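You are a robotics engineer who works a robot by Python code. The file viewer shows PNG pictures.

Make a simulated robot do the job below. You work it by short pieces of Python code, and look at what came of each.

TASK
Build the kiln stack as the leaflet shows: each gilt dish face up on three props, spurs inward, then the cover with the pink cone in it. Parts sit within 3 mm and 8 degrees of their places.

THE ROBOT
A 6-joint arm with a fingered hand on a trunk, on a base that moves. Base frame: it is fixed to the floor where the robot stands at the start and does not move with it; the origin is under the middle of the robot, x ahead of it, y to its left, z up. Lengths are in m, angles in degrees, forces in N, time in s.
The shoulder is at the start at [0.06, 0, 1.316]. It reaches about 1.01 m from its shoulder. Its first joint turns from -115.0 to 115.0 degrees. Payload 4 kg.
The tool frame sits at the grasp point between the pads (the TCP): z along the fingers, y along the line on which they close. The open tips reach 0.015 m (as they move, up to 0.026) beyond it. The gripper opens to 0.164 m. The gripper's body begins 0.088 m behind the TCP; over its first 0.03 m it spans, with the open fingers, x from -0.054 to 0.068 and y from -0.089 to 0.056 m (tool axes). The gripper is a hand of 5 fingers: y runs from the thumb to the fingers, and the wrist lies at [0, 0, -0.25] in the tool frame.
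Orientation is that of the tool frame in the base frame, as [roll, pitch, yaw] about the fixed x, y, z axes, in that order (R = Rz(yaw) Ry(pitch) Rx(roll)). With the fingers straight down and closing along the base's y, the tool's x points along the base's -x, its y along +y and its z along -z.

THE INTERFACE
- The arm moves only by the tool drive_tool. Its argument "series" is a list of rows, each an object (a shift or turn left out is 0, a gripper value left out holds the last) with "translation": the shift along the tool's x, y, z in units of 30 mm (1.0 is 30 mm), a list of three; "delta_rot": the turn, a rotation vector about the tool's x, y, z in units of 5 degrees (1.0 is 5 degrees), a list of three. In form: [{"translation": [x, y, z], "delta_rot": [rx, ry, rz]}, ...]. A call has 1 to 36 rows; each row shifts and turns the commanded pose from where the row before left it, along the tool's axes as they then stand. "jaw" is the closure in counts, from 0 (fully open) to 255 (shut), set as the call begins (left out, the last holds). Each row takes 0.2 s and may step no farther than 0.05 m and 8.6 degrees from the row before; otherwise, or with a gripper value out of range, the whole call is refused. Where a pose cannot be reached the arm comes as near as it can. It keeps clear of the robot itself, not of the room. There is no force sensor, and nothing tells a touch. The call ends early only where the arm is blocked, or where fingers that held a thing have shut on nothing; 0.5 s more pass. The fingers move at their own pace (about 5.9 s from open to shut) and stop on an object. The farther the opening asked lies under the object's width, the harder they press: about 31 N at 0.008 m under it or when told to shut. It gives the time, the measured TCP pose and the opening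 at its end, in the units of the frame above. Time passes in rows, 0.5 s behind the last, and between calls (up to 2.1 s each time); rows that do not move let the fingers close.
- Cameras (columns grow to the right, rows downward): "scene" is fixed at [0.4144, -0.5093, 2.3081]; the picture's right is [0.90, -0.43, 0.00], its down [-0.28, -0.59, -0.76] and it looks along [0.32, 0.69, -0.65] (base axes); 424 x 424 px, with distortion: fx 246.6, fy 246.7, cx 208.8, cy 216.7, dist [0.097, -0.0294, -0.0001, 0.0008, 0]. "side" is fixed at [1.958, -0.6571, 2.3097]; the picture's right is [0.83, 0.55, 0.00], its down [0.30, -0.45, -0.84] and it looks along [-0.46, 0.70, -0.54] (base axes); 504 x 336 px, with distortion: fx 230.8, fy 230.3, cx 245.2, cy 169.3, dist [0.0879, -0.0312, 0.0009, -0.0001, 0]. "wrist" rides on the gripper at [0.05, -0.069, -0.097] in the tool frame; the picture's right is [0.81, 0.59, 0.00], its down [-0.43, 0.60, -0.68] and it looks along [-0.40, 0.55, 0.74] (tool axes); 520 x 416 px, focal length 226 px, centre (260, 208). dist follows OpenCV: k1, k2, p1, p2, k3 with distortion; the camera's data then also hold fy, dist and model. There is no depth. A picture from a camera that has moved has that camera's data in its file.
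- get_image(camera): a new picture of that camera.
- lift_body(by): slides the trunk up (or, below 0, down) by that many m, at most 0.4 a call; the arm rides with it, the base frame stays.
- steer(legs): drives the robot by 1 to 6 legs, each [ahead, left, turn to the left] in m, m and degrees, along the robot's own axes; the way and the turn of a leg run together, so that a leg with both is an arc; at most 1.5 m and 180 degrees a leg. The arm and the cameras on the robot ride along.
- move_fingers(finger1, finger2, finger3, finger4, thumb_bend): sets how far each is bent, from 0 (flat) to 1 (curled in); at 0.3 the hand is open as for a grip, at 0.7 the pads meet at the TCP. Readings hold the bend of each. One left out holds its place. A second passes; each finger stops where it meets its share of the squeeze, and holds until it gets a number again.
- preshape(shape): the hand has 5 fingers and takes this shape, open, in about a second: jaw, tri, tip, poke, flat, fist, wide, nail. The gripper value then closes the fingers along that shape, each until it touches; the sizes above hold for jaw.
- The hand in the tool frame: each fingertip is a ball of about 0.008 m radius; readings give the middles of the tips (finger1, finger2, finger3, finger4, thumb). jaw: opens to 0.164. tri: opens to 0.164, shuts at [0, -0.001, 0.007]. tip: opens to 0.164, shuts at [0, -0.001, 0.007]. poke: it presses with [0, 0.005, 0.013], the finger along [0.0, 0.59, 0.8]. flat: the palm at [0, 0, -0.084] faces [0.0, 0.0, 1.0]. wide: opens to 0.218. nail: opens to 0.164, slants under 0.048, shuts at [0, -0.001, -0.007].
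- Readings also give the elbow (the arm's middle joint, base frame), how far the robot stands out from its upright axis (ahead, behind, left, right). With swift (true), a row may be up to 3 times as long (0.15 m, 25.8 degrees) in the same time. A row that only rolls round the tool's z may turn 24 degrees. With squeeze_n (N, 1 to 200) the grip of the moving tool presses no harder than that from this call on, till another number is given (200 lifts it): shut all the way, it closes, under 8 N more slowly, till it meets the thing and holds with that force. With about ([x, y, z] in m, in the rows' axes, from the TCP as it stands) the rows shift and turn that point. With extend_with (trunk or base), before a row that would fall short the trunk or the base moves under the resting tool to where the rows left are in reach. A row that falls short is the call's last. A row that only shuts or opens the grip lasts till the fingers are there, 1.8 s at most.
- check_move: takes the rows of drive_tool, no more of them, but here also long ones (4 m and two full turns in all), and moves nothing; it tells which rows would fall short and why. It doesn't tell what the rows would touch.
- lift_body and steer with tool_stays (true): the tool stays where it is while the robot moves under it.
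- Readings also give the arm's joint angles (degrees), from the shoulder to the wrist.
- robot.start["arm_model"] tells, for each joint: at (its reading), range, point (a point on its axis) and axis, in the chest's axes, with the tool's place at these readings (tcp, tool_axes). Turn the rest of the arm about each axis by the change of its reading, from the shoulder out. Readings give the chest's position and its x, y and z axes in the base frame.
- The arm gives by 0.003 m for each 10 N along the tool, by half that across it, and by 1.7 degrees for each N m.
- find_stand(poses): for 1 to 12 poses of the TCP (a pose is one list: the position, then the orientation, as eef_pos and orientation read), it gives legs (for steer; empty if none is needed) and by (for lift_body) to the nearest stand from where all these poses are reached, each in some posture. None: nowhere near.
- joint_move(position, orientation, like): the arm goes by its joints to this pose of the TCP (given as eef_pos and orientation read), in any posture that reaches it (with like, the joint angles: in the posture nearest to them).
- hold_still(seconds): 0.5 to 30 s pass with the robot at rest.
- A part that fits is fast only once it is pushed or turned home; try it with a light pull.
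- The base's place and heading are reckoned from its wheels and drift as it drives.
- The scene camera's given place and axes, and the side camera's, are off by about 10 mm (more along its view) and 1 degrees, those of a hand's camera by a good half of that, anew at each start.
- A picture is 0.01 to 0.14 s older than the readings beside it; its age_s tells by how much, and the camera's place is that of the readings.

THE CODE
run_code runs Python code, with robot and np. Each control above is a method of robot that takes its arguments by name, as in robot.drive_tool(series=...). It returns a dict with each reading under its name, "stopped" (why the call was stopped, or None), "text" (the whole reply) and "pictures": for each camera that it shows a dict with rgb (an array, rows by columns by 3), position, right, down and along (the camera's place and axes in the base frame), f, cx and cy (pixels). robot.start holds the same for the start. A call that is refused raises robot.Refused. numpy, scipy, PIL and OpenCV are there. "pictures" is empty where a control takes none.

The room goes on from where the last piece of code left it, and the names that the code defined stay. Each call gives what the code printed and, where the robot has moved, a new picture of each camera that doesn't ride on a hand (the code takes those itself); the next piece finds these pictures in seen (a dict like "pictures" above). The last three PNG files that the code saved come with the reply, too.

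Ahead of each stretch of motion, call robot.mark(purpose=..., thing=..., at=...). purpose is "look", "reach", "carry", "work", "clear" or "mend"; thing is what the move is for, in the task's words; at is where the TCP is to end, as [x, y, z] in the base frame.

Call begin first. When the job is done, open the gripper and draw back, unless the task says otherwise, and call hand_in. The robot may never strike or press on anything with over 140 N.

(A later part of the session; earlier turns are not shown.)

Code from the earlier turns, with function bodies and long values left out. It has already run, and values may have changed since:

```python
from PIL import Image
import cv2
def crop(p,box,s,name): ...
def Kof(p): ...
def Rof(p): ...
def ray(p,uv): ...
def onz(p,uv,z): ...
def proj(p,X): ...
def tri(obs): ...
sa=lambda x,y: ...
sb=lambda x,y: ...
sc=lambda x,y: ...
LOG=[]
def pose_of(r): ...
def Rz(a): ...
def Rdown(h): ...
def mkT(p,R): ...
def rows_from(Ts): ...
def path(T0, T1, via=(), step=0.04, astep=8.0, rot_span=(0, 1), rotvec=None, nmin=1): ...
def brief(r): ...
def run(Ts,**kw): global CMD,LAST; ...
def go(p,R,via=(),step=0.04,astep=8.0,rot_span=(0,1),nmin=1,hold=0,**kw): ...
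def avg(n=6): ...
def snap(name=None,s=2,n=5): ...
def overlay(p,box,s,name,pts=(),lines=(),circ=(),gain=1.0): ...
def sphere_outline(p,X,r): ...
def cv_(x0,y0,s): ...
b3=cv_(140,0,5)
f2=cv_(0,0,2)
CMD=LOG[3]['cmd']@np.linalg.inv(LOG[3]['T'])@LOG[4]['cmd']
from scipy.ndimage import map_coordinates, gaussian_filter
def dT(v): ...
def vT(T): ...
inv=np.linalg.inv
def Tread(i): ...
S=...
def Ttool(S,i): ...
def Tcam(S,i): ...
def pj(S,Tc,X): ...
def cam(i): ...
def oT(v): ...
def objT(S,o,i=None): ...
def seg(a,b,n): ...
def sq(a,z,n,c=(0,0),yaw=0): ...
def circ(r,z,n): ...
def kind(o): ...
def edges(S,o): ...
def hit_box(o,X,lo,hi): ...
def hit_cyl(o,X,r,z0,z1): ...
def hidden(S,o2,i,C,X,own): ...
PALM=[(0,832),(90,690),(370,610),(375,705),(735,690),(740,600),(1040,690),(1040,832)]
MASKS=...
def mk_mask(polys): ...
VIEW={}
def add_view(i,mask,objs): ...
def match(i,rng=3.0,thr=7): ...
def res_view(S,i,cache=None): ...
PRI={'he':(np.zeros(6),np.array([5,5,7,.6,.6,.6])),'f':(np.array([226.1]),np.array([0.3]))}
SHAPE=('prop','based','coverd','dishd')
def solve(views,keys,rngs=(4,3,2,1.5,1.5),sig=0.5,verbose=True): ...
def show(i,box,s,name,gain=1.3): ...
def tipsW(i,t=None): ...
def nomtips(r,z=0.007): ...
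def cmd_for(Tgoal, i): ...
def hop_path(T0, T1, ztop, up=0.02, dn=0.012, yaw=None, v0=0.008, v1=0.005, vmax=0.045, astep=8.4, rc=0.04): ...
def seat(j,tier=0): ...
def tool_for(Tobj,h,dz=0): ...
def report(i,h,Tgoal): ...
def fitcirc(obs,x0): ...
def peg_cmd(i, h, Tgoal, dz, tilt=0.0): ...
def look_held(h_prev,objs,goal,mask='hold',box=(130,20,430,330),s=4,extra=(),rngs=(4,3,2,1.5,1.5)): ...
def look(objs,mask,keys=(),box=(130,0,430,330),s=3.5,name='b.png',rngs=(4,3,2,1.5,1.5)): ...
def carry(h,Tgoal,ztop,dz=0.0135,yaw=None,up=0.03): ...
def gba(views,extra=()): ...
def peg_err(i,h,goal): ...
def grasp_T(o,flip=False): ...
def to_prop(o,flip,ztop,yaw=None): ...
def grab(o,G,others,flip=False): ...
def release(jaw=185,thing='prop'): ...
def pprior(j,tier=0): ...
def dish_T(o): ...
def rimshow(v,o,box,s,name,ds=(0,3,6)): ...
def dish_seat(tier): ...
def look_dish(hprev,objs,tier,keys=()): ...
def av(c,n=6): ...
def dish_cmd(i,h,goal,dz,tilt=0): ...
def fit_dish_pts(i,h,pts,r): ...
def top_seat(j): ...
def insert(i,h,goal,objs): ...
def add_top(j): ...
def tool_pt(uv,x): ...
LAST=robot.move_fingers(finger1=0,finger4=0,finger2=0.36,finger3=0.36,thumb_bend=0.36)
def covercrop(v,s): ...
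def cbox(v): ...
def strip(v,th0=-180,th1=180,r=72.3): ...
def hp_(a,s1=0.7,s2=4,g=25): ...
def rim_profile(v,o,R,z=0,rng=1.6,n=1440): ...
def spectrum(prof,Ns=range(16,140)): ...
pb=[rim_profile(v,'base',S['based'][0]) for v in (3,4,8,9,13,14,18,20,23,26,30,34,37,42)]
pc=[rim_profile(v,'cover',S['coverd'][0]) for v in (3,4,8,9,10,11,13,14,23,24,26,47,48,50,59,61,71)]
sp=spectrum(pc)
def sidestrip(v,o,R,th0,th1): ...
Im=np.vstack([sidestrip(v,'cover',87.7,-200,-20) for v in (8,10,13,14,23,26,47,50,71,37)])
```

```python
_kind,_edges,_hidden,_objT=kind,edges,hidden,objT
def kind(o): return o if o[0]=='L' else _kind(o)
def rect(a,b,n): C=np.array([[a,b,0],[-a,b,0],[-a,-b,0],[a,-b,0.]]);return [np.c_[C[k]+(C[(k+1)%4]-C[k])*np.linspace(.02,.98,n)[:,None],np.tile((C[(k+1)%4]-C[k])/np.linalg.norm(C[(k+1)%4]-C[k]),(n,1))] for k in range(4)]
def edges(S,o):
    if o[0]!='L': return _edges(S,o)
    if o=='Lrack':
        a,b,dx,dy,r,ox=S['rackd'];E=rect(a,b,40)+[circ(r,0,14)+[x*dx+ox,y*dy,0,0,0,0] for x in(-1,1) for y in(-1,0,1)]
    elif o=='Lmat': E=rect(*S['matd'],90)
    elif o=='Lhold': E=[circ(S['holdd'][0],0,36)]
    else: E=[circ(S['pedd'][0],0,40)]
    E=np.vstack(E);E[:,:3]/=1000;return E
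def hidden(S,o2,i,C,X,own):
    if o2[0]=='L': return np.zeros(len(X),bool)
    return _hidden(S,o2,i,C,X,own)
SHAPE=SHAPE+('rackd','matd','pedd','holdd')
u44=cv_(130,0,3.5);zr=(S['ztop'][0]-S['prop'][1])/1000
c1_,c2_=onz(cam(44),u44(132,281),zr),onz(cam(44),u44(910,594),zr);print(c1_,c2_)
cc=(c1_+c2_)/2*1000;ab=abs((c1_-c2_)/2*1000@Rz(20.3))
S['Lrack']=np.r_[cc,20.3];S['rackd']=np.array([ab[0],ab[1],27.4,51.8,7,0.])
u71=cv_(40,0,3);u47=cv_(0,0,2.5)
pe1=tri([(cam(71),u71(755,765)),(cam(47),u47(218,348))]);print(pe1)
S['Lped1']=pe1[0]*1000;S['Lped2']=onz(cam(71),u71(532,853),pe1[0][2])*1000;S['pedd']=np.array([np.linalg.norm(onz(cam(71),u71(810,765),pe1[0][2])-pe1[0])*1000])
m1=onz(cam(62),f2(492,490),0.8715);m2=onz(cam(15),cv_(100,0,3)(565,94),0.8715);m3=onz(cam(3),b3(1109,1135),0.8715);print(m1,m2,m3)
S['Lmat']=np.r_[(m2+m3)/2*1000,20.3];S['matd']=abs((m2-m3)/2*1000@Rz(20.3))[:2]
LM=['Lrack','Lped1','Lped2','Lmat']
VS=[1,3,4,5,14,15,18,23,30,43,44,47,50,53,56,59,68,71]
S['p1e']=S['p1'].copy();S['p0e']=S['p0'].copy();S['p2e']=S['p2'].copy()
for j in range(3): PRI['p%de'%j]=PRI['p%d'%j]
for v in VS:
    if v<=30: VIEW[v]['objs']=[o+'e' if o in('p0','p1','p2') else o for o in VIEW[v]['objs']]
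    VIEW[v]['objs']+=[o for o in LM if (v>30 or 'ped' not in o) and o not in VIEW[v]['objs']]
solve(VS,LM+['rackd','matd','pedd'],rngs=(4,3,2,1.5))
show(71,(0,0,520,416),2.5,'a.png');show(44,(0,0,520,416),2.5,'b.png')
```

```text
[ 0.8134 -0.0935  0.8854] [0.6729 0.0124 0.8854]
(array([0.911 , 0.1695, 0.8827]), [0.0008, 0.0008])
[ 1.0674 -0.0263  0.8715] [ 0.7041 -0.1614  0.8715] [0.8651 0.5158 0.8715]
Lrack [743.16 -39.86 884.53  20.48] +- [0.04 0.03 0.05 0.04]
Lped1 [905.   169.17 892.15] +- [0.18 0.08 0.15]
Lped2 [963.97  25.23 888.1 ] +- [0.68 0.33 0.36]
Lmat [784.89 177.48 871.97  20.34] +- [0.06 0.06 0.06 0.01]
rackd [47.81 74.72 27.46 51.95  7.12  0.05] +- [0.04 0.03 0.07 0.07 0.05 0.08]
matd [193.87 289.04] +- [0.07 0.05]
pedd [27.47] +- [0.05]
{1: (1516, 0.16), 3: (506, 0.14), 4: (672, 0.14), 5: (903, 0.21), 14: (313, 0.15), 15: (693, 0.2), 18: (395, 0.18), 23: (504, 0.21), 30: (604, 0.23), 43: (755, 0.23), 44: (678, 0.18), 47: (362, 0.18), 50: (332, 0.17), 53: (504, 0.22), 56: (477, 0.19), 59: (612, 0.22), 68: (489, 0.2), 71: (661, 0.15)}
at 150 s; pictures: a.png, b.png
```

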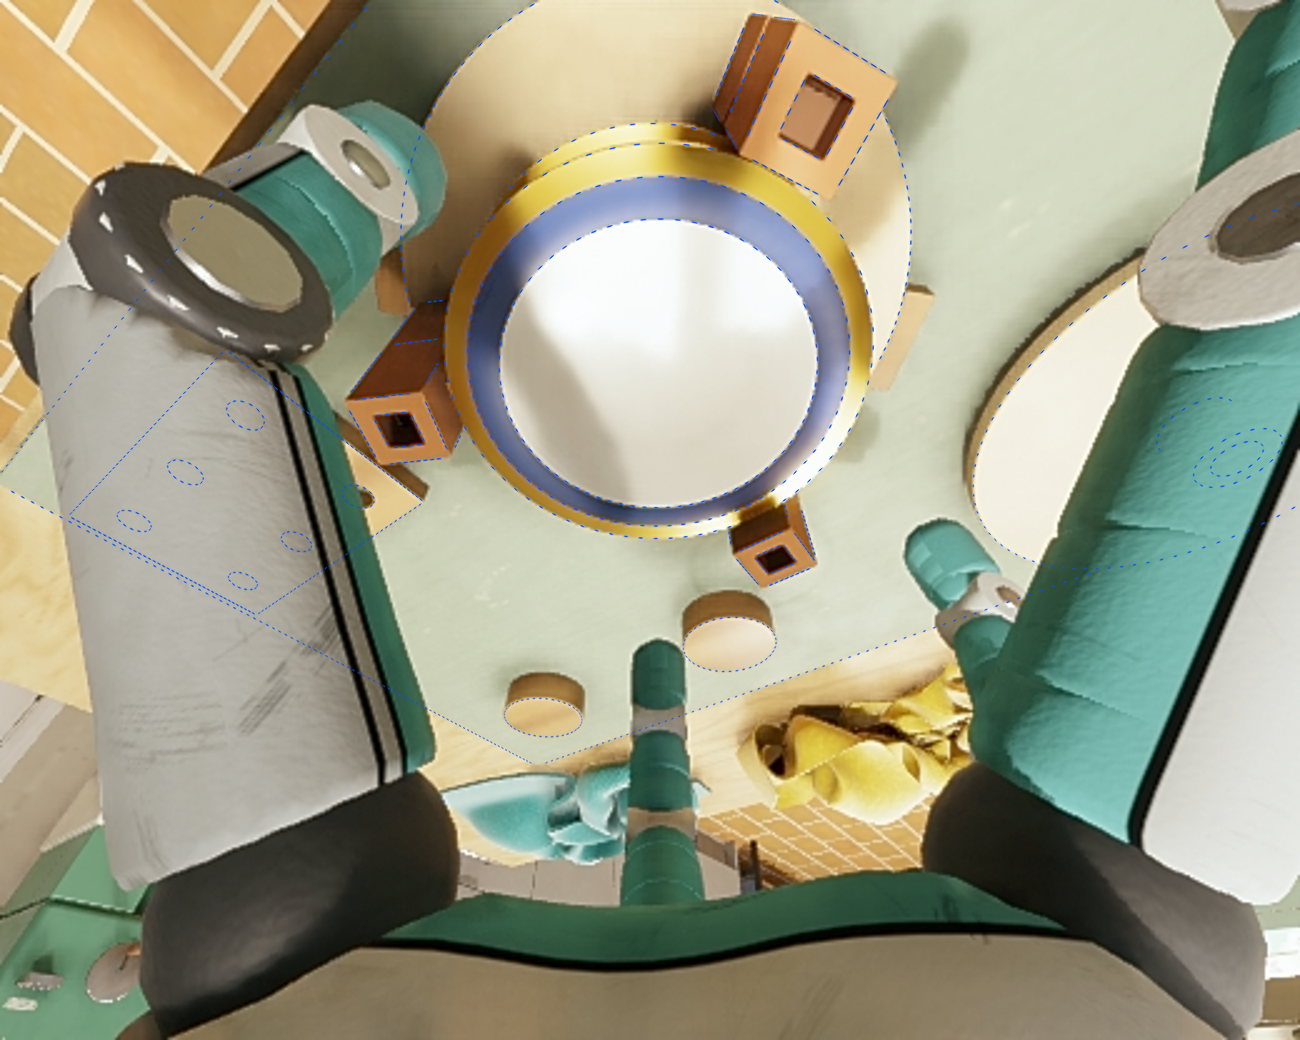

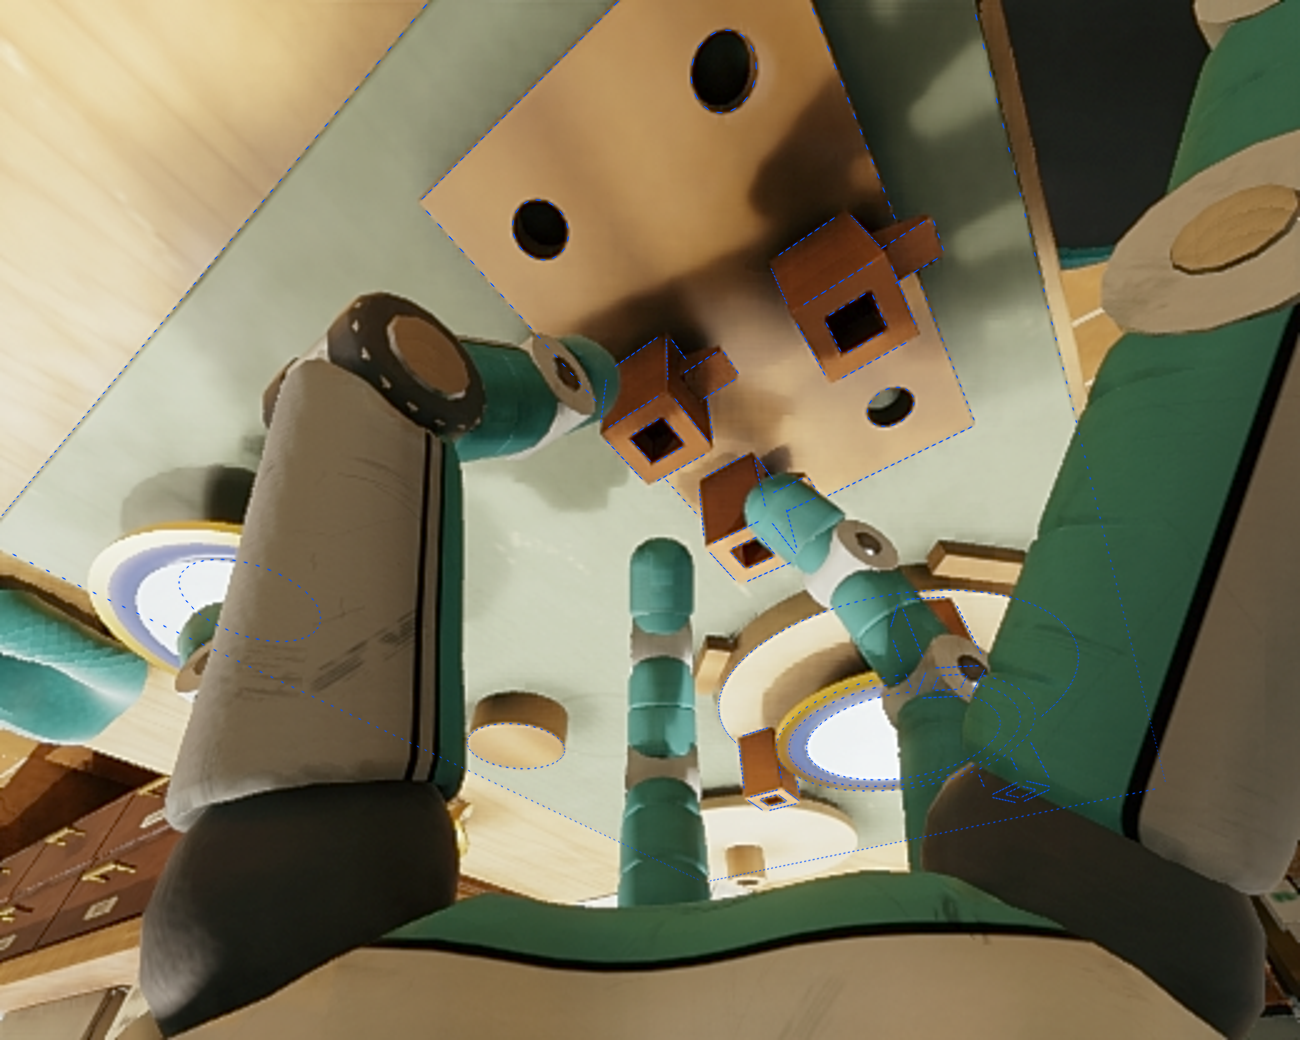

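```python
for v in VS:
    if v<68 and 'Lped2' in VIEW[v]['objs']: VIEW[v]['objs'].remove('Lped2')
for v in (69,70): VIEW[v]['objs']+=LM
VIEW[44]['objs'].append('dish2');VIEW[59]['objs'].append('dish2')
S['Lped2']=onz(cam(71),proj(cam(71),S['Lped2']/1000)[0],S['Lped1'][2]/1000)*1000;PRI['Lped2']=(S['Lped2'].copy(),np.array([20,20,.3]))
gba(VS+[8,69,70])
c71=S['c71'].copy();ob=VIEW[71]['objs'];S['coverX']=np.r_[S['base'][:2],974.]
VIEW[71]['objs']=LM+['coverX'];m0=VIEW[71]['mask'].copy()
mm=np.zeros((416,520),np.uint8);cv2.fillPoly(mm,[proj(cam(71),(circ(92,0,90)[:,:3]+S['coverX'])/1000).astype(np.int32)],1);VIEW[71]['mask']=m0|(mm>0)
S['c71']=c71*0;solve([71],['c71']);print('landmarks only - full',S['c71']-c71)
S['c71']=c71;VIEW[71]['objs']=ob;VIEW[71]['mask']=m0
```

```text
he [-4.11  1.    0.57  0.27  0.17 -0.23] +- [0.28 0.24 0.26 0.03 0.06 0.07]
f [226.15] +- [0.12]
prop [10.82 33.37  5.4  13.51  4.88 16.07] +- [0.01 0.07 0.01 0.06 0.03 0.06]
based [87.96 72.36  5.06] +- [0.03 0.09 0.06]
coverd [87.75 14.24  8.45 22.27] +- [0.07 0.17 0.2  0.18]
dishd [59.95 53.84 45.08 -0.02  0.11] +- [0.03 0.03 0.03 0.04 0.04]
ztop [918.32] +- [0.15]
Hdish68 [-0.   -1.87 -4.57 -0.    0.52  0.36] +- [0.23 0.23 0.25 0.01 0.11 0.11]
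Hdish69 [ 0.01 -1.87 -4.55  0.    0.49  0.37] +- [0.23 0.23 0.25 0.01 0.11 0.11]
Hdish70 [-0.04 -1.74 -3.96 -0.    0.08  0.27] +- [0.23 0.22 0.25 0.01 0.11 0.1 ]
Lmat [784.87 177.79 871.92  20.48] +- [0.16 0.2  0.15 0.08]
Lped1 [905.   169.4  892.11] +- [0.25 0.33 0.2 ]
Lped2 [956.6   29.57 892.25] +- [0.65 0.5  0.27]
Lrack [743.58 -39.85 884.27  20.54] +- [0.33 0.17 0.15 0.09]
base [699.63 177.89 888.47  20.44] +- [0.16 0.16 0.14 0.1 ]
cover [807.44 385.25 887.54] +- [0.36 0.25 0.19]
dish1 [905.79 166.56 907.32] +- [0.19 0.32 0.17]
dish1b [905.29 164.87 906.65  -0.    -0.01  -0.28] +- [3.47 0.41 1.67 0.01 0.25 0.32]
dish2 [945.5   27.73 907.52] +- [0.29 0.37 0.18]
dish2o [951.22  29.49 907.35] +- [0.28 0.38 0.19]
dishA [700.51 176.42 910.4    0.     0.04  -0.01] +- [0.16 0.16 0.16 0.01 0.08 0.09]
dishB [700.28 178.3  944.12   0.     0.05   0.1 ] +- [0.17 0.17 0.22 0.01 0.16 0.16]
h18 [  1.04  -2.8    4.93 181.04   1.91   0.49] +- [0.3  0.35 0.45 0.39 0.36 0.31]
h23 [-0.96 -1.63  5.08  2.06 -0.87 -2.07] +- [0.33 0.4  0.51 0.37 0.4  0.29]
h47 [ -0.24  -3.46   5.98 179.75   1.23   1.2 ] +- [0.29 0.37 0.46 0.46 0.4  0.34]
h50 [  0.    -2.71   5.45 179.57   1.09   0.65] +- [0.29 0.36 0.45 0.41 0.41 0.42]
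h53 [ -0.72  -2.53   6.75 181.74   1.55   0.52] +- [0.3  0.37 0.47 0.42 0.42 0.32]
h56 [ -0.67  -1.94   6.62 182.2    1.11  -0.24] +- [0.31 0.39 0.5  0.42 0.5  0.34]
h59 [ 0.41 -3.88  4.98  1.33  2.11 -2.55] +- [0.34 0.4  0.53 0.34 0.41 0.29]
hA [  0.17  -2.27   6.79 180.12   1.23   0.41] +- [0.29 0.36 0.44 0.46 0.41 0.35]
p0 [767.72 202.95 922.29 200.78  -0.11   0.  ] +- [0.18 0.18 0.16 0.39 0.13 0.14]
p0e [767.72 203.33 922.14 202.31  -0.08   0.06] +- [0.18 0.18 0.15 0.25 0.12 0.13]
p1 [643.59 224.06 922.25 322.65   0.2   -0.12] +- [0.18 0.19 0.22 0.28 0.11 0.12]
p1e [643.79 224.54 922.28 320.76   0.07  -0.04] +- [0.19 0.2  0.23 0.27 0.13 0.13]
p2 [687.32 106.66 922.13 441.27  -0.04   0.09] +- [0.2  0.2  0.22 0.42 0.14 0.13]
p2e [687.31 106.8  922.3  440.8   -0.04   0.1 ] +- [0.22 0.2  0.19 0.28 0.13 0.13]
pq0 [767.42 202.58 955.97 199.96  -0.16   0.04] +- [0.34 0.18 0.23 0.3  0.15 0.17]
pq1 [644.32 224.37 956.16 322.05   0.15  -0.12] +- [0.18 0.19 0.2  0.21 0.1  0.11]
pq2 [687.23 106.63 955.96 442.03  -0.25   0.01] +- [0.22 0.21 0.21 0.28 0.16 0.16]
rA [787.46 -79.03 200.98] +- [0.39 0.21 0.32]
rB [736.03 -98.22 199.7 ] +- [0.41 0.18 0.24]
rC [769.27 -30.43 200.34] +- [0.32 0.19 0.23]
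rD [717.9  -49.59 200.13] +- [0.35 0.18 0.24]
rE [751.08  18.18 200.36] +- [0.27 0.18 0.23]
rF [699.69  -0.91 200.43] +- [0.29 0.2  0.39]
c1 [-0.1   0.25 -0.71 -0.01  0.07  0.  ] +- [0.38 0.31 0.3  0.04 0.05 0.03]
c3 [-0.09  0.12 -0.75 -0.19  0.04  0.02] +- [0.29 0.28 0.22 0.04 0.04 0.04]
c4 [-0.04  0.16  0.83 -0.01  0.03  0.02] +- [0.23 0.22 0.22 0.04 0.04 0.03]
c5 [ 0.05  0.36  0.35 -0.05  0.03 -0.05] +- [0.38 0.24 0.22 0.04 0.04 0.03]
c14 [ 0.14  0.18  1.63  0.    0.1  -0.04] +- [0.25 0.26 0.23 0.04 0.05 0.04]
c15 [-0.22 -0.95 -0.34 -0.03  0.07 -0.03] +- [0.39 0.26 0.23 0.04 0.04 0.03]
c18 [ 0.37 -0.36  0.47  0.06  0.03  0.02] +- [0.29 0.28 0.27 0.05 0.06 0.04]
c23 [ 0.59  0.74  0.24  0.01 -0.06 -0.01] +- [0.22 0.25 0.22 0.04 0.04 0.04]
c30 [-0.16 -0.43  0.35  0.03  0.03 -0.  ] +- [0.23 0.22 0.21 0.05 0.04 0.04]
c43 [-0.38 -0.24 -0.44  0.24 -0.12  0.01] +- [0.22 0.22 0.21 0.04 0.04 0.04]
c44 [ 0.38  0.08 -0.12 -0.13  0.1  -0.06] +- [0.33 0.24 0.21 0.04 0.04 0.03]
c47 [-0.07 -0.37 -1.23 -0.03 -0.06  0.09] +- [0.25 0.26 0.24 0.05 0.05 0.04]
c50 [ 0.49 -0.65  0.18 -0.08  0.07  0.02] +- [0.25 0.26 0.22 0.05 0.04 0.04]
c53 [-0.5   0.46 -0.21 -0.05 -0.06 -0.01] +- [0.26 0.27 0.22 0.05 0.05 0.04]
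c56 [ 0.41  1.29 -0.27 -0.08 -0.04  0.06] +- [0.26 0.27 0.22 0.05 0.05 0.04]
c59 [-0.33  0.04  0.67  0.02 -0.    0.01] +- [0.21 0.25 0.21 0.04 0.04 0.04]
c68 [-0.72 -0.1  -0.43  0.12 -0.06 -0.05] +- [0.22 0.22 0.21 0.04 0.04 0.04]
c71 [ 0.23 -0.22  0.25  0.06 -0.03 -0.01] +- [0.23 0.22 0.21 0.04 0.04 0.04]
c8 [-0.07 -0.09 -0.16 -0.03 -0.04 -0.01] +- [0.27 0.26 0.23 0.05 0.05 0.05]
c69 [-0.2  -1.06  0.4   0.09 -0.03 -0.06] +- [0.22 0.22 0.21 0.04 0.04 0.04]
c70 [-0.4  -0.74 -0.36  0.01 -0.03  0.01] +- [0.22 0.22 0.21 0.04 0.04 0.04]
{1: (1518, 0.17), 3: (507, 0.14), 4: (675, 0.14), 5: (901, 0.2), 14: (313, 0.12), 15: (695, 0.19), 18: (391, 0.16), 23: (501, 0.13), 30: (628, 0.16), 43: (741, 0.13), 44: (747, 0.16), 47: (359, 0.17), 50: (335, 0.15), 53: (503, 0.16), 56: (476, 0.15), 59: (697, 0.16), 68: (490, 0.13), 71: (659, 0.13), 8: (252, 0.16), 69: (513, 0.12), 70: (508, 0.12)}

c71 [ 0.48  0.37  0.55  0.1  -0.09  0.12] +- [0.42 0.28 0.3  0.07 0.05 0.06]
{71: (134, 0.14)}
landmarks only - full [ 0.2537  0.5952  0.3018  0.0321 -0.0656  0.1261]
at 150 s; pictures: none, as the robot has not moved
```

```python
def phase(prof,N=72):
    A=[];b=[]
    for th,r,k in prof:
        if len(th)<40: continue
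        W=np.exp(-.5*(np.angle(np.exp(1j*(th[:,None]-th[None])))/.09)**2);W/=W.sum(1)[:,None]
        F=np.c_[np.cos(N*th),np.sin(N*th)];A.append((F-W@F)*k[:,None]);b.append(np.clip((r-W@r)*k,-.5,.5))
    A=np.vstack(A);b=np.concatenate(b);x=np.linalg.lstsq(A,b,rcond=None)[0];sd=np.std(b-A@x)*np.sqrt(inv(A.T@A)[0,0])
    return round(np.degrees(np.arctan2(x[1],x[0]))/N,3),round(np.degrees(sd/np.hypot(*x))/N,3),round(np.hypot(*x),4)
ph=phase([rim_profile(v,'cover',S['coverd'][0]) for v in (3,4,8,14,23,47,50,59,71)]);print(ph)
PEG=-65+ph[0]
HG=(S['base'][3]-90)+PEG-(S['base'][3]+240-360);print(HG)
Rg=Rdown(HG);G=mkT((S['cover']+[0,0,19.5])/1000+Rg[:,1]*0.0018,Rg)
robot.mark(purpose='reach',thing='cover',at=G[:3,3].tolist())
Ts=hop_path(CMD,mkT(G[:3,3]+[0.0015,0.0005,-0.0015],Rg),0.995,up=0.001,dn=0.025,v0=0.01,v1=0.005,vmax=0.026,rc=0.05)
t=robot.check_move(series=rows_from(Ts))['text'];assert t.startswith('every row'),t
print(len(Ts));run(Ts,jaw=177)
i=look(['cover','Lmat','Lped1'],'pre',box=(0,0,520,416),s=2.5);print('tool in goal frame',vT(inv(G)@Ttool(S,i)))
print(phase([rim_profile(i,'cover',S['coverd'][0],n=2880)]))
```

```text
(np.float64(0.385), np.float64(0.086), np.float64(0.0262))
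-34.61500000000001
16
{'stopped': None, 'time': 153.3, 'eef_pos': [0.8089, 0.387, 0.9062], 'orientation': [-180.0, -0.2, 145.4], 'opening': 0.0511, 'bend': [0.0, 0.58, 0.58, 0.0, 0.58], 'joint angles': [-11.7, 65.3, 0.0, 71.6, 0.2, 43.0, -23.5], 'chest position': [0.2096, 0.0258, 1.3151]}
  meas-cmd mm [-1.0581 -0.2348  0.663 ] deg [0.1136 0.1646 0.015 ]
snap 72
c72 [ 0.04 -1.06 -1.15  0.16  0.09 -0.03] +- [0.07 0.07 0.08 0.07 0.05 0.08]
{72: (105, 0.18)}
tool in goal frame [ 0.1339 -0.493  -0.3195  0.1171  0.2399 -0.0309]
(np.float64(0.507), np.float64(0.056), np.float64(0.041))
at 153 s; pictures: scene, side, b.png
```

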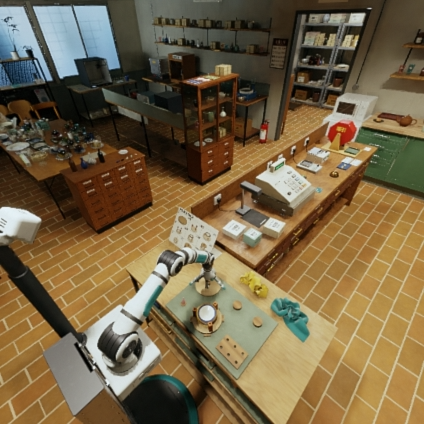

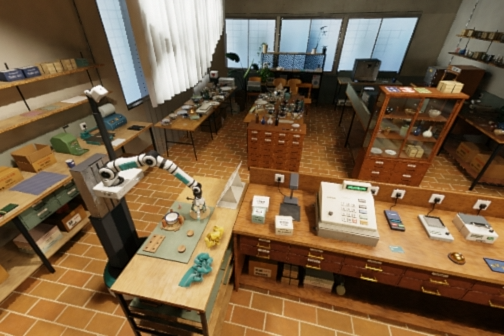

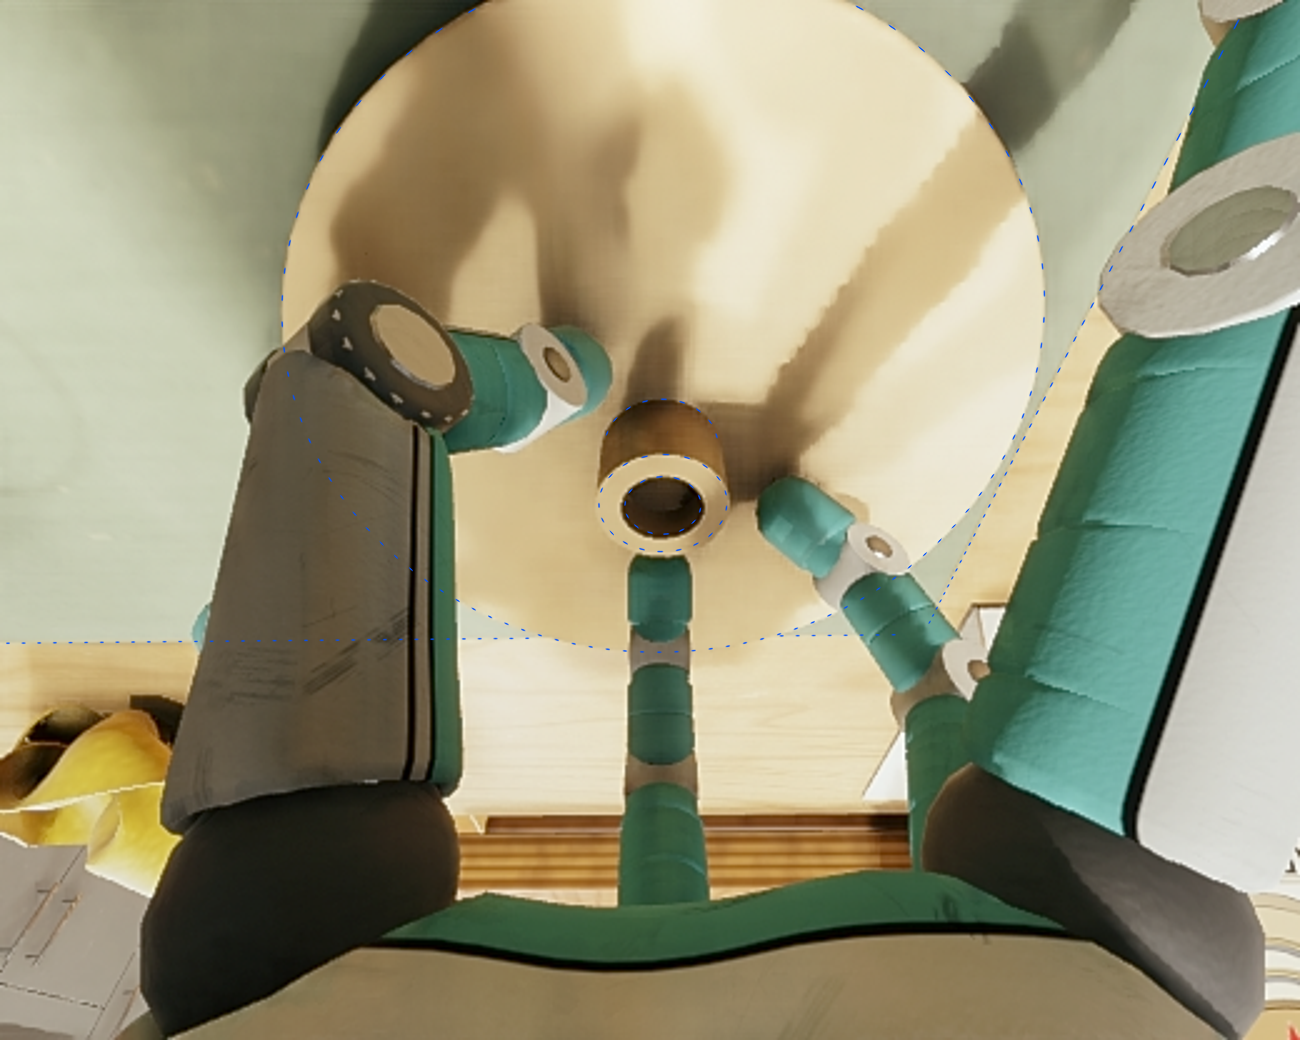

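```python
solve([i,3,4],['c%d'%i,'coverd'],rngs=(1.5,1.5))
run([CMD]*4,jaw=255,squeeze_n=18);print(LAST['fingertips'])
MASKS['chold']=[PALM,MASKS['hold'][1],[(100,720),(140,620),(250,330),(335,258),(410,290),(485,283),(520,315),(512,355),(465,392),(405,400),(385,720)],[(175,470),(200,440),(225,450),(195,530)],[(488,730),(496,445),(562,445),(575,730)],[(586,375),(605,364),(695,415),(785,510),(770,720),(705,720),(670,560),(586,435)]]
S['Hcover0']=np.array([0,-1.5,-19.5,-64.52-HG,0,0])
def look_cover(hprev,objs):
    h='Hcover%d'%len(LOG);S[h]=S[hprev].copy();PRI[h]=(S[h].copy(),np.array([10,10,10,.01,5,5]))
    i=look([h]+objs,'chold',[h],box=(0,0,520,416),s=2.5)
    ph=phase([rim_profile(i,h,S['coverd'][0],n=2880)]);S[h][3]+=ph[0];PRI[h][0][3]=S[h][3];print('facet phase',ph,'peg angle in hand',S[h][3])
    return i,h
i,h=look_cover('Hcover0',['Lmat'])
```

```text
c72 [ 0.11 -1.1  -0.85  0.03  0.03 -0.08] +- [0.08 0.09 0.12 0.08 0.06 0.08]
coverd [87.66 14.74  8.96 22.49] +- [0.07 0.09 0.11 0.16]
{72: (112, 0.19), 3: (507, 0.12), 4: (675, 0.14)}
{'stopped': None, 'time': 155.8, 'eef_pos': [0.809, 0.3872, 0.9061], 'orientation': [-180.0, -0.2, 145.4], 'opening': 0.0272, 'bend': [0.17, 0.65, 0.65, 0.19, 0.62], 'joint angles': [-11.7, 65.3, 0.0, 71.6, 0.2, 42.9, -23.6], 'chest position': [0.2097, 0.026, 1.3151]}
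  meas-cmd mm [-0.9581 -0.0348  0.563 ] deg [0.1136 0.1646 0.015 ]
[[0.0995, -0.0334, -0.0001], [0.0122, 0.0156, 0.0053], [-0.0109, 0.0157, 0.006], [-0.098, -0.0322, 0.001], [0.0003, -0.0223, 0.0056]]
snap 73
c73 [ 0.16 -0.13  0.23  0.02 -0.   -0.01] +- [0.45 0.77 0.55 0.12 0.11 0.12]
Hcover73 [  0.35  -1.82 -18.49 -29.91   0.05  -0.07] +- [0.06 0.05 0.09 0.01 0.11 0.11]
{73: (88, 0.23)}
facet phase (np.float64(-0.128), np.float64(0.129), np.float64(0.023)) peg angle in hand -30.0330000039593
at 156 s; pictures: scene, side, b.png
```

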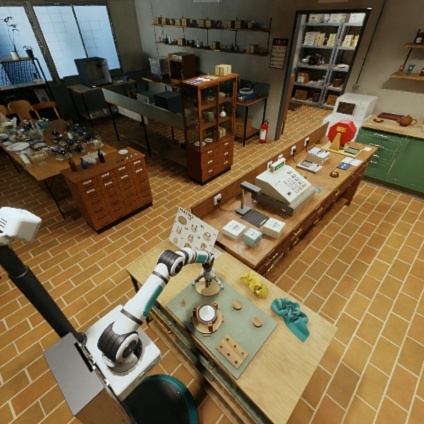

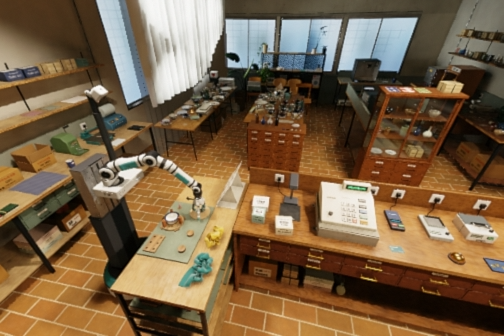

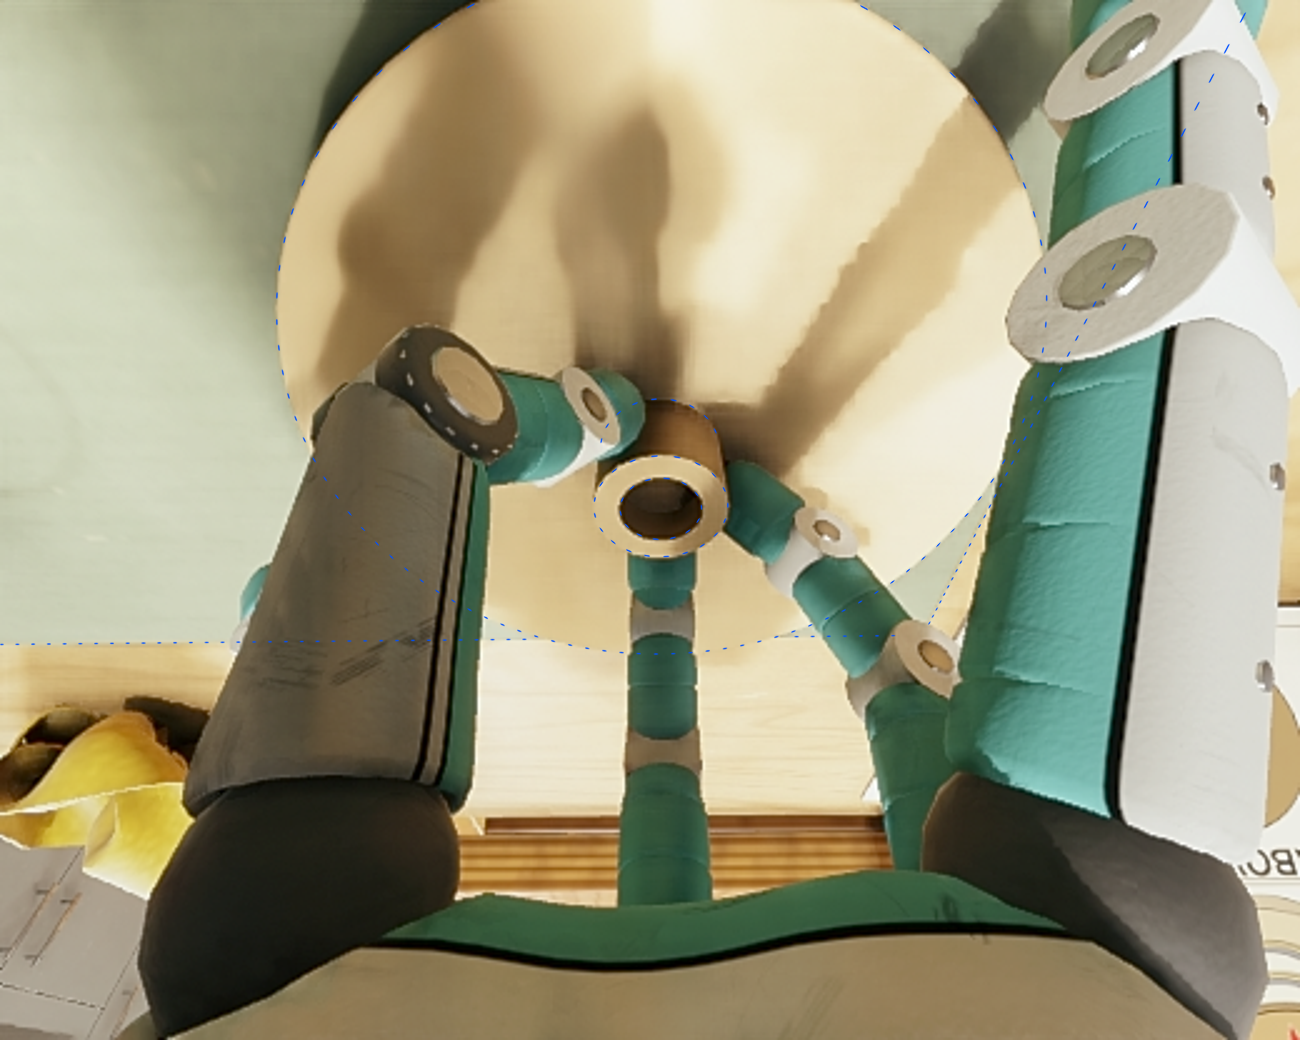

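```python
def cover_goal():
    Q=np.array([S['pq%d'%j][:3] for j in range(3)]);c=Q.mean(0)
    a=np.mean([np.degrees(np.arctan2(*(Q[j]-c)[[1,0]]))%360-120*j for j in range(3)])
    return np.r_[c+[0,0,7.0],a+240-360]
cg=cover_goal();print(cg);goal=oT(cg)
v=S[h].copy();v[4:]=0;S['htmp']=v;G=tool_for(goal,'htmp',0.0115);G[:3,3]+=[0.0012,-0.0003,0]
robot.mark(purpose='carry',thing='cover',at=tool_for(goal,'htmp')[:3,3].tolist())
Ts=hop_path(CMD,G,1.012,up=0.06,dn=0.003,v0=0.006,v1=0.004,vmax=0.028,rc=0.035,astep=5)
t=robot.check_move(series=rows_from(Ts))['text'];assert t.startswith('every row'),t
print(len(Ts));run(Ts+[Ts[-1]])
def pegs(i,h):
    T=objT(S,h,i);out=[]
    for j,a in ((2,0),(0,120),(1,240)):
        X=(T@np.r_[np.array([72.36*np.cos(np.radians(a)),72.36*np.sin(np.radians(a)),-15.6])/1000,1])[:3]*1000;out.append(X-S['pq%d'%j][:3])
    print('peg tips - socket mouths (2,0,1)\n',np.round(out,2),'\n cover in goal frame',vT(inv(goal)@T).round(2),'track',(Ttool(S,i)[:3,3]-CMD[:3,3])*1000);return np.array(out)
i,h=look_cover(h,LM+['base']);E=pegs(i,h)
```

```text
[699.6578 177.8611 963.0297 -99.9653]
17
{'stopped': None, 'time': 160.1, 'eef_pos': [0.7004, 0.1791, 0.9932], 'orientation': [179.9, 0.0, 110.4], 'opening': 0.0272, 'bend': [0.28, 0.65, 0.65, 0.27, 0.62], 'joint angles': [3.4, 34.5, 0.0, 117.7, 0.2, 27.6, -3.5], 'chest position': [0.2082, 0.0248, 1.3156]}
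  meas-cmd mm [-2.052   0.5867  0.1835] deg [ 0.0346 -0.0938  0.3323]
snap 74
c74 [-0.2   0.54  0.01  0.1  -0.15  0.08] +- [0.26 0.21 0.27 0.04 0.05 0.04]
Hcover74 [  0.34  -2.03 -18.82 -30.03   0.15  -0.87] +- [0.08 0.06 0.1  0.01 0.1  0.11]
{74: (352, 0.17)}
facet phase (np.float64(-1.422), np.float64(0.07), np.float64(0.0395)) peg angle in hand -31.455000014263245
peg tips - socket mouths (2,0,1)
 [[-2.11 -0.06  3.5 ]
 [ 0.3  -1.76  2.59]
 [ 0.47  0.84  1.08]] 
 cover in goal frame [ 0.17 -0.54 10.99  0.59 -0.83 -1.26] track [-1.5687  0.3497 -0.1807]
at 160 s; pictures: scene, side, b.png
```

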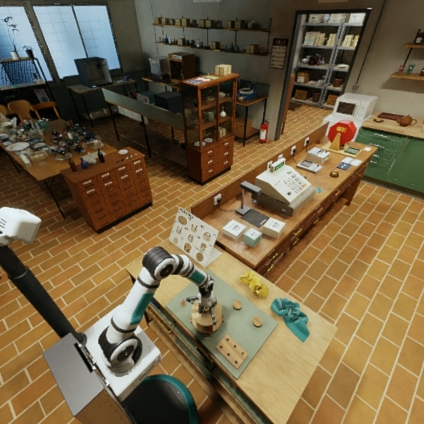

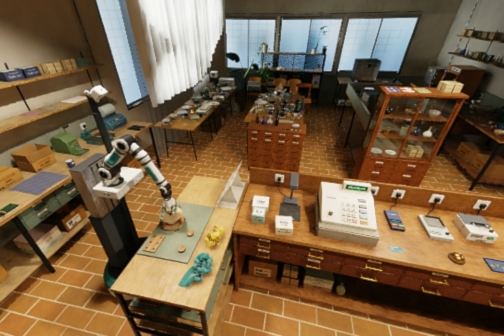

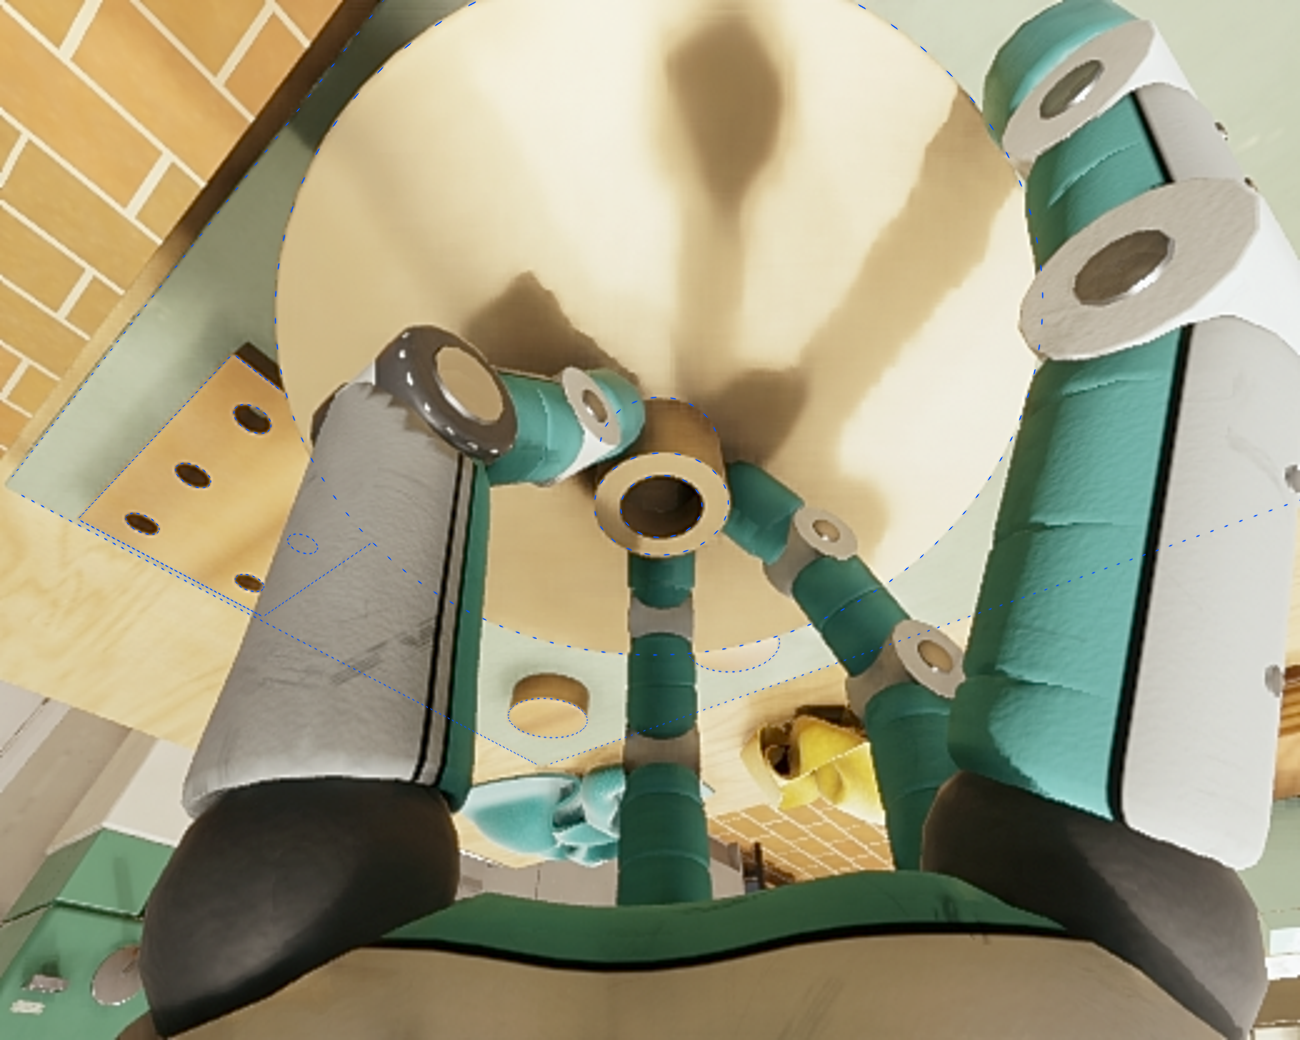

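```python
e=vT(inv(goal)@objT(S,h,i));m=E.mean(0)
go(CMD[:3,3]-np.r_[m[:2],0]/1000*0.9,Rz(-e[5])@CMD[:3,:3])
i,h=look_cover(h,LM+['base']);E=pegs(i,h)
if np.abs(E[:,:2]).max()<0.95:
    m=E.mean(0)
    go(CMD[:3,3]-np.r_[m[:2],0]/1000*0.7+[0.0004,0.0001,-0.0065],CMD[:3,:3],via=[CMD[:3,3]-np.r_[m[:2],0]/1000*0.7],step=0.002)
    i,h=look_cover(h,LM+['base']);E=pegs(i,h)
```

```text
{'stopped': None, 'time': 160.6, 'eef_pos': [0.7008, 0.1792, 0.9933], 'orientation': [-179.9, 0.0, 111.4], 'opening': 0.0272, 'bend': [0.28, 0.65, 0.65, 0.27, 0.62], 'joint angles': [3.4, 34.6, 0.0, 117.6, 0.1, 27.7, -4.4], 'chest position': [0.2082, 0.0248, 1.3156]}
  meas-cmd mm [-2.0553  0.3925  0.2835] deg [-0.0364  0.0931  0.0713]
snap 75
c75 [-0.63 -0.11  0.6  -0.04 -0.05  0.53] +- [0.25 0.21 0.27 0.04 0.05 0.04]
Hcover75 [  0.39  -2.   -18.86 -31.46   0.1   -0.94] +- [0.07 0.06 0.09 0.01 0.09 0.11]
{75: (352, 0.16)}
facet phase (np.float64(-0.111), np.float64(0.07), np.float64(0.0376)) peg angle in hand -31.566000021702088
peg tips - socket mouths (2,0,1)
 [[-1.42 -0.68  3.32]
 [ 0.26 -1.75  2.45]
 [ 0.25 -0.09  0.94]] 
 cover in goal frame [ 0.66 -0.32 10.83  0.6  -0.81 -0.82] track [-1.894  -0.4474 -0.2975]
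at 161 s; pictures: scene, side, b.png
```

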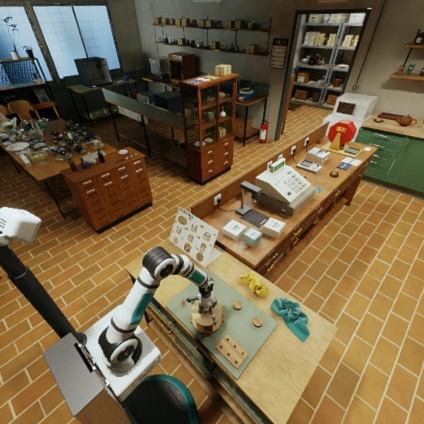

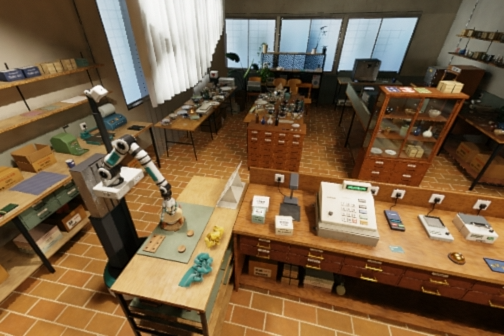

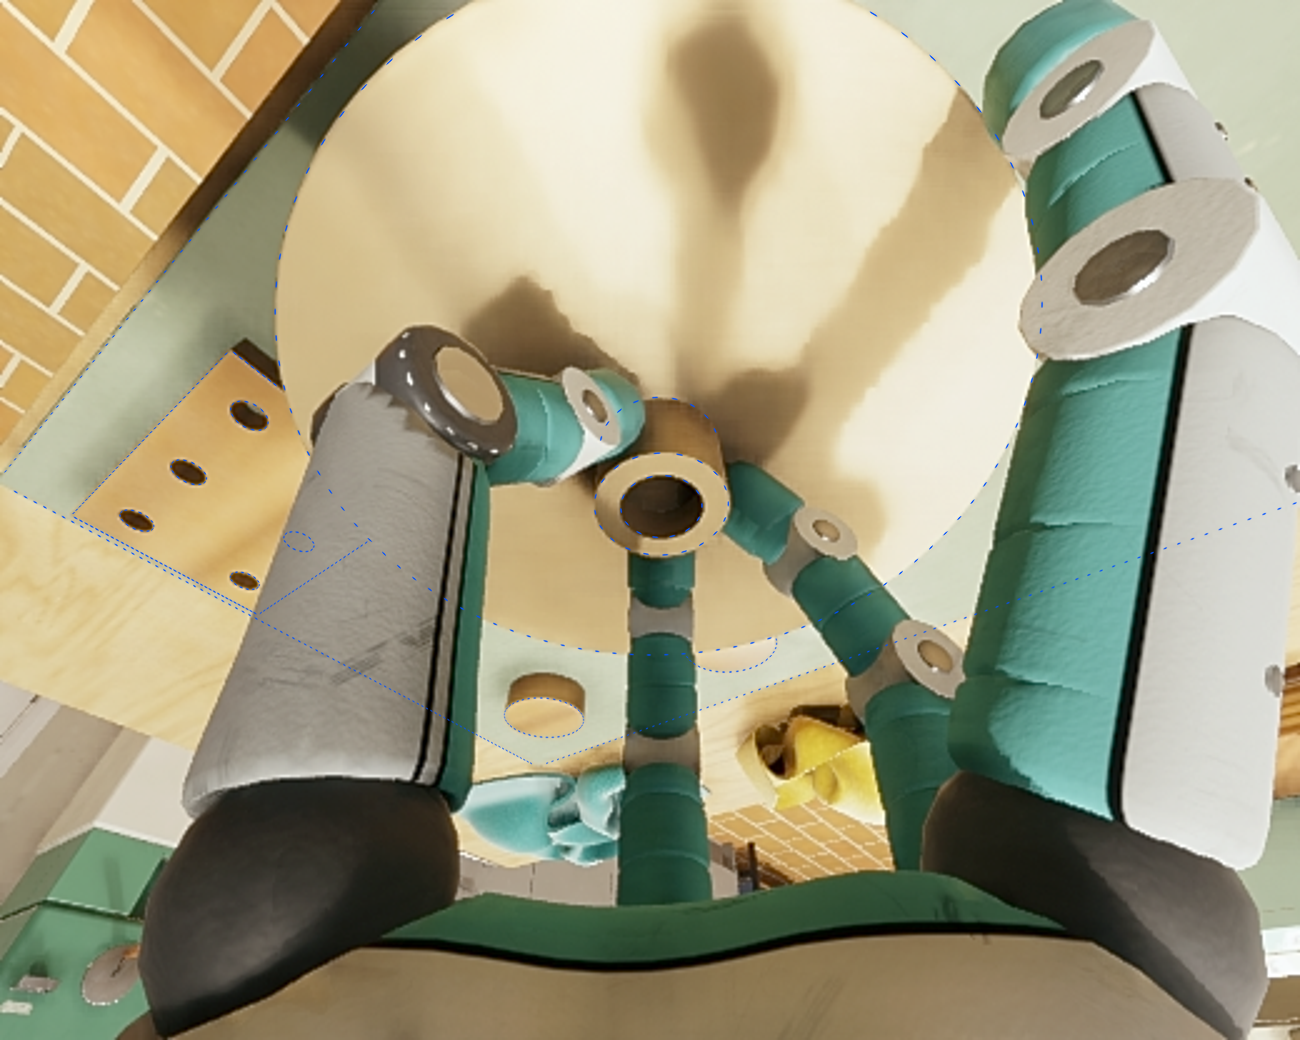

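```python
e=vT(inv(goal)@objT(S,h,i));m=E.mean(0)
go(CMD[:3,3]-np.r_[m[:2],0]/1000,Rz(-e[5])@CMD[:3,:3],hold=1)
i,h=look_cover(h,LM+['base']);E=pegs(i,h)
if np.abs(E[:,:2]).max()<1.1:
    m=E.mean(0)
    go(CMD[:3,3]-np.r_[m[:2],0]/1000*0.7+[0.0004,0.0001,-0.0065],CMD[:3,:3],via=[CMD[:3,3]-np.r_[m[:2],0]/1000*0.7],step=0.002)
    i,h=look_cover(h,LM+['base']);E=pegs(i,h)
```

```text
{'stopped': None, 'time': 161.2, 'eef_pos': [0.7007, 0.1803, 0.9937], 'orientation': [180.0, 0.1, 112.4], 'opening': 0.0272, 'bend': [0.28, 0.65, 0.65, 0.27, 0.62], 'joint angles': [3.1, 34.5, 0.0, 117.5, 0.0, 27.9, -5.1], 'chest position': [0.2082, 0.0248, 1.3156]}
  meas-cmd mm [-2.4593  0.65    0.6835] deg [-0.0925 -0.0379  0.2521]
snap 76
c76 [-0.4   0.54  0.22  0.03 -0.01  0.07] +- [0.26 0.23 0.28 0.04 0.05 0.04]
Hcover76 [  0.37  -1.97 -18.85 -31.57   0.09  -0.99] +- [0.07 0.06 0.09 0.01 0.09 0.11]
{76: (351, 0.18)}
facet phase (np.float64(-0.072), np.float64(0.087), np.float64(0.0335)) peg angle in hand -31.638000023401766
peg tips - socket mouths (2,0,1)
 [[ 1.18  0.59  4.57]
 [ 0.48  1.52  3.46]
 [-0.07  0.11  1.99]] 
 cover in goal frame [-1.07  0.23 11.93  0.59 -0.92  0.6 ] track [-1.3944  0.3583  0.7971]
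at 161 s; pictures: scene, side, b.png
```

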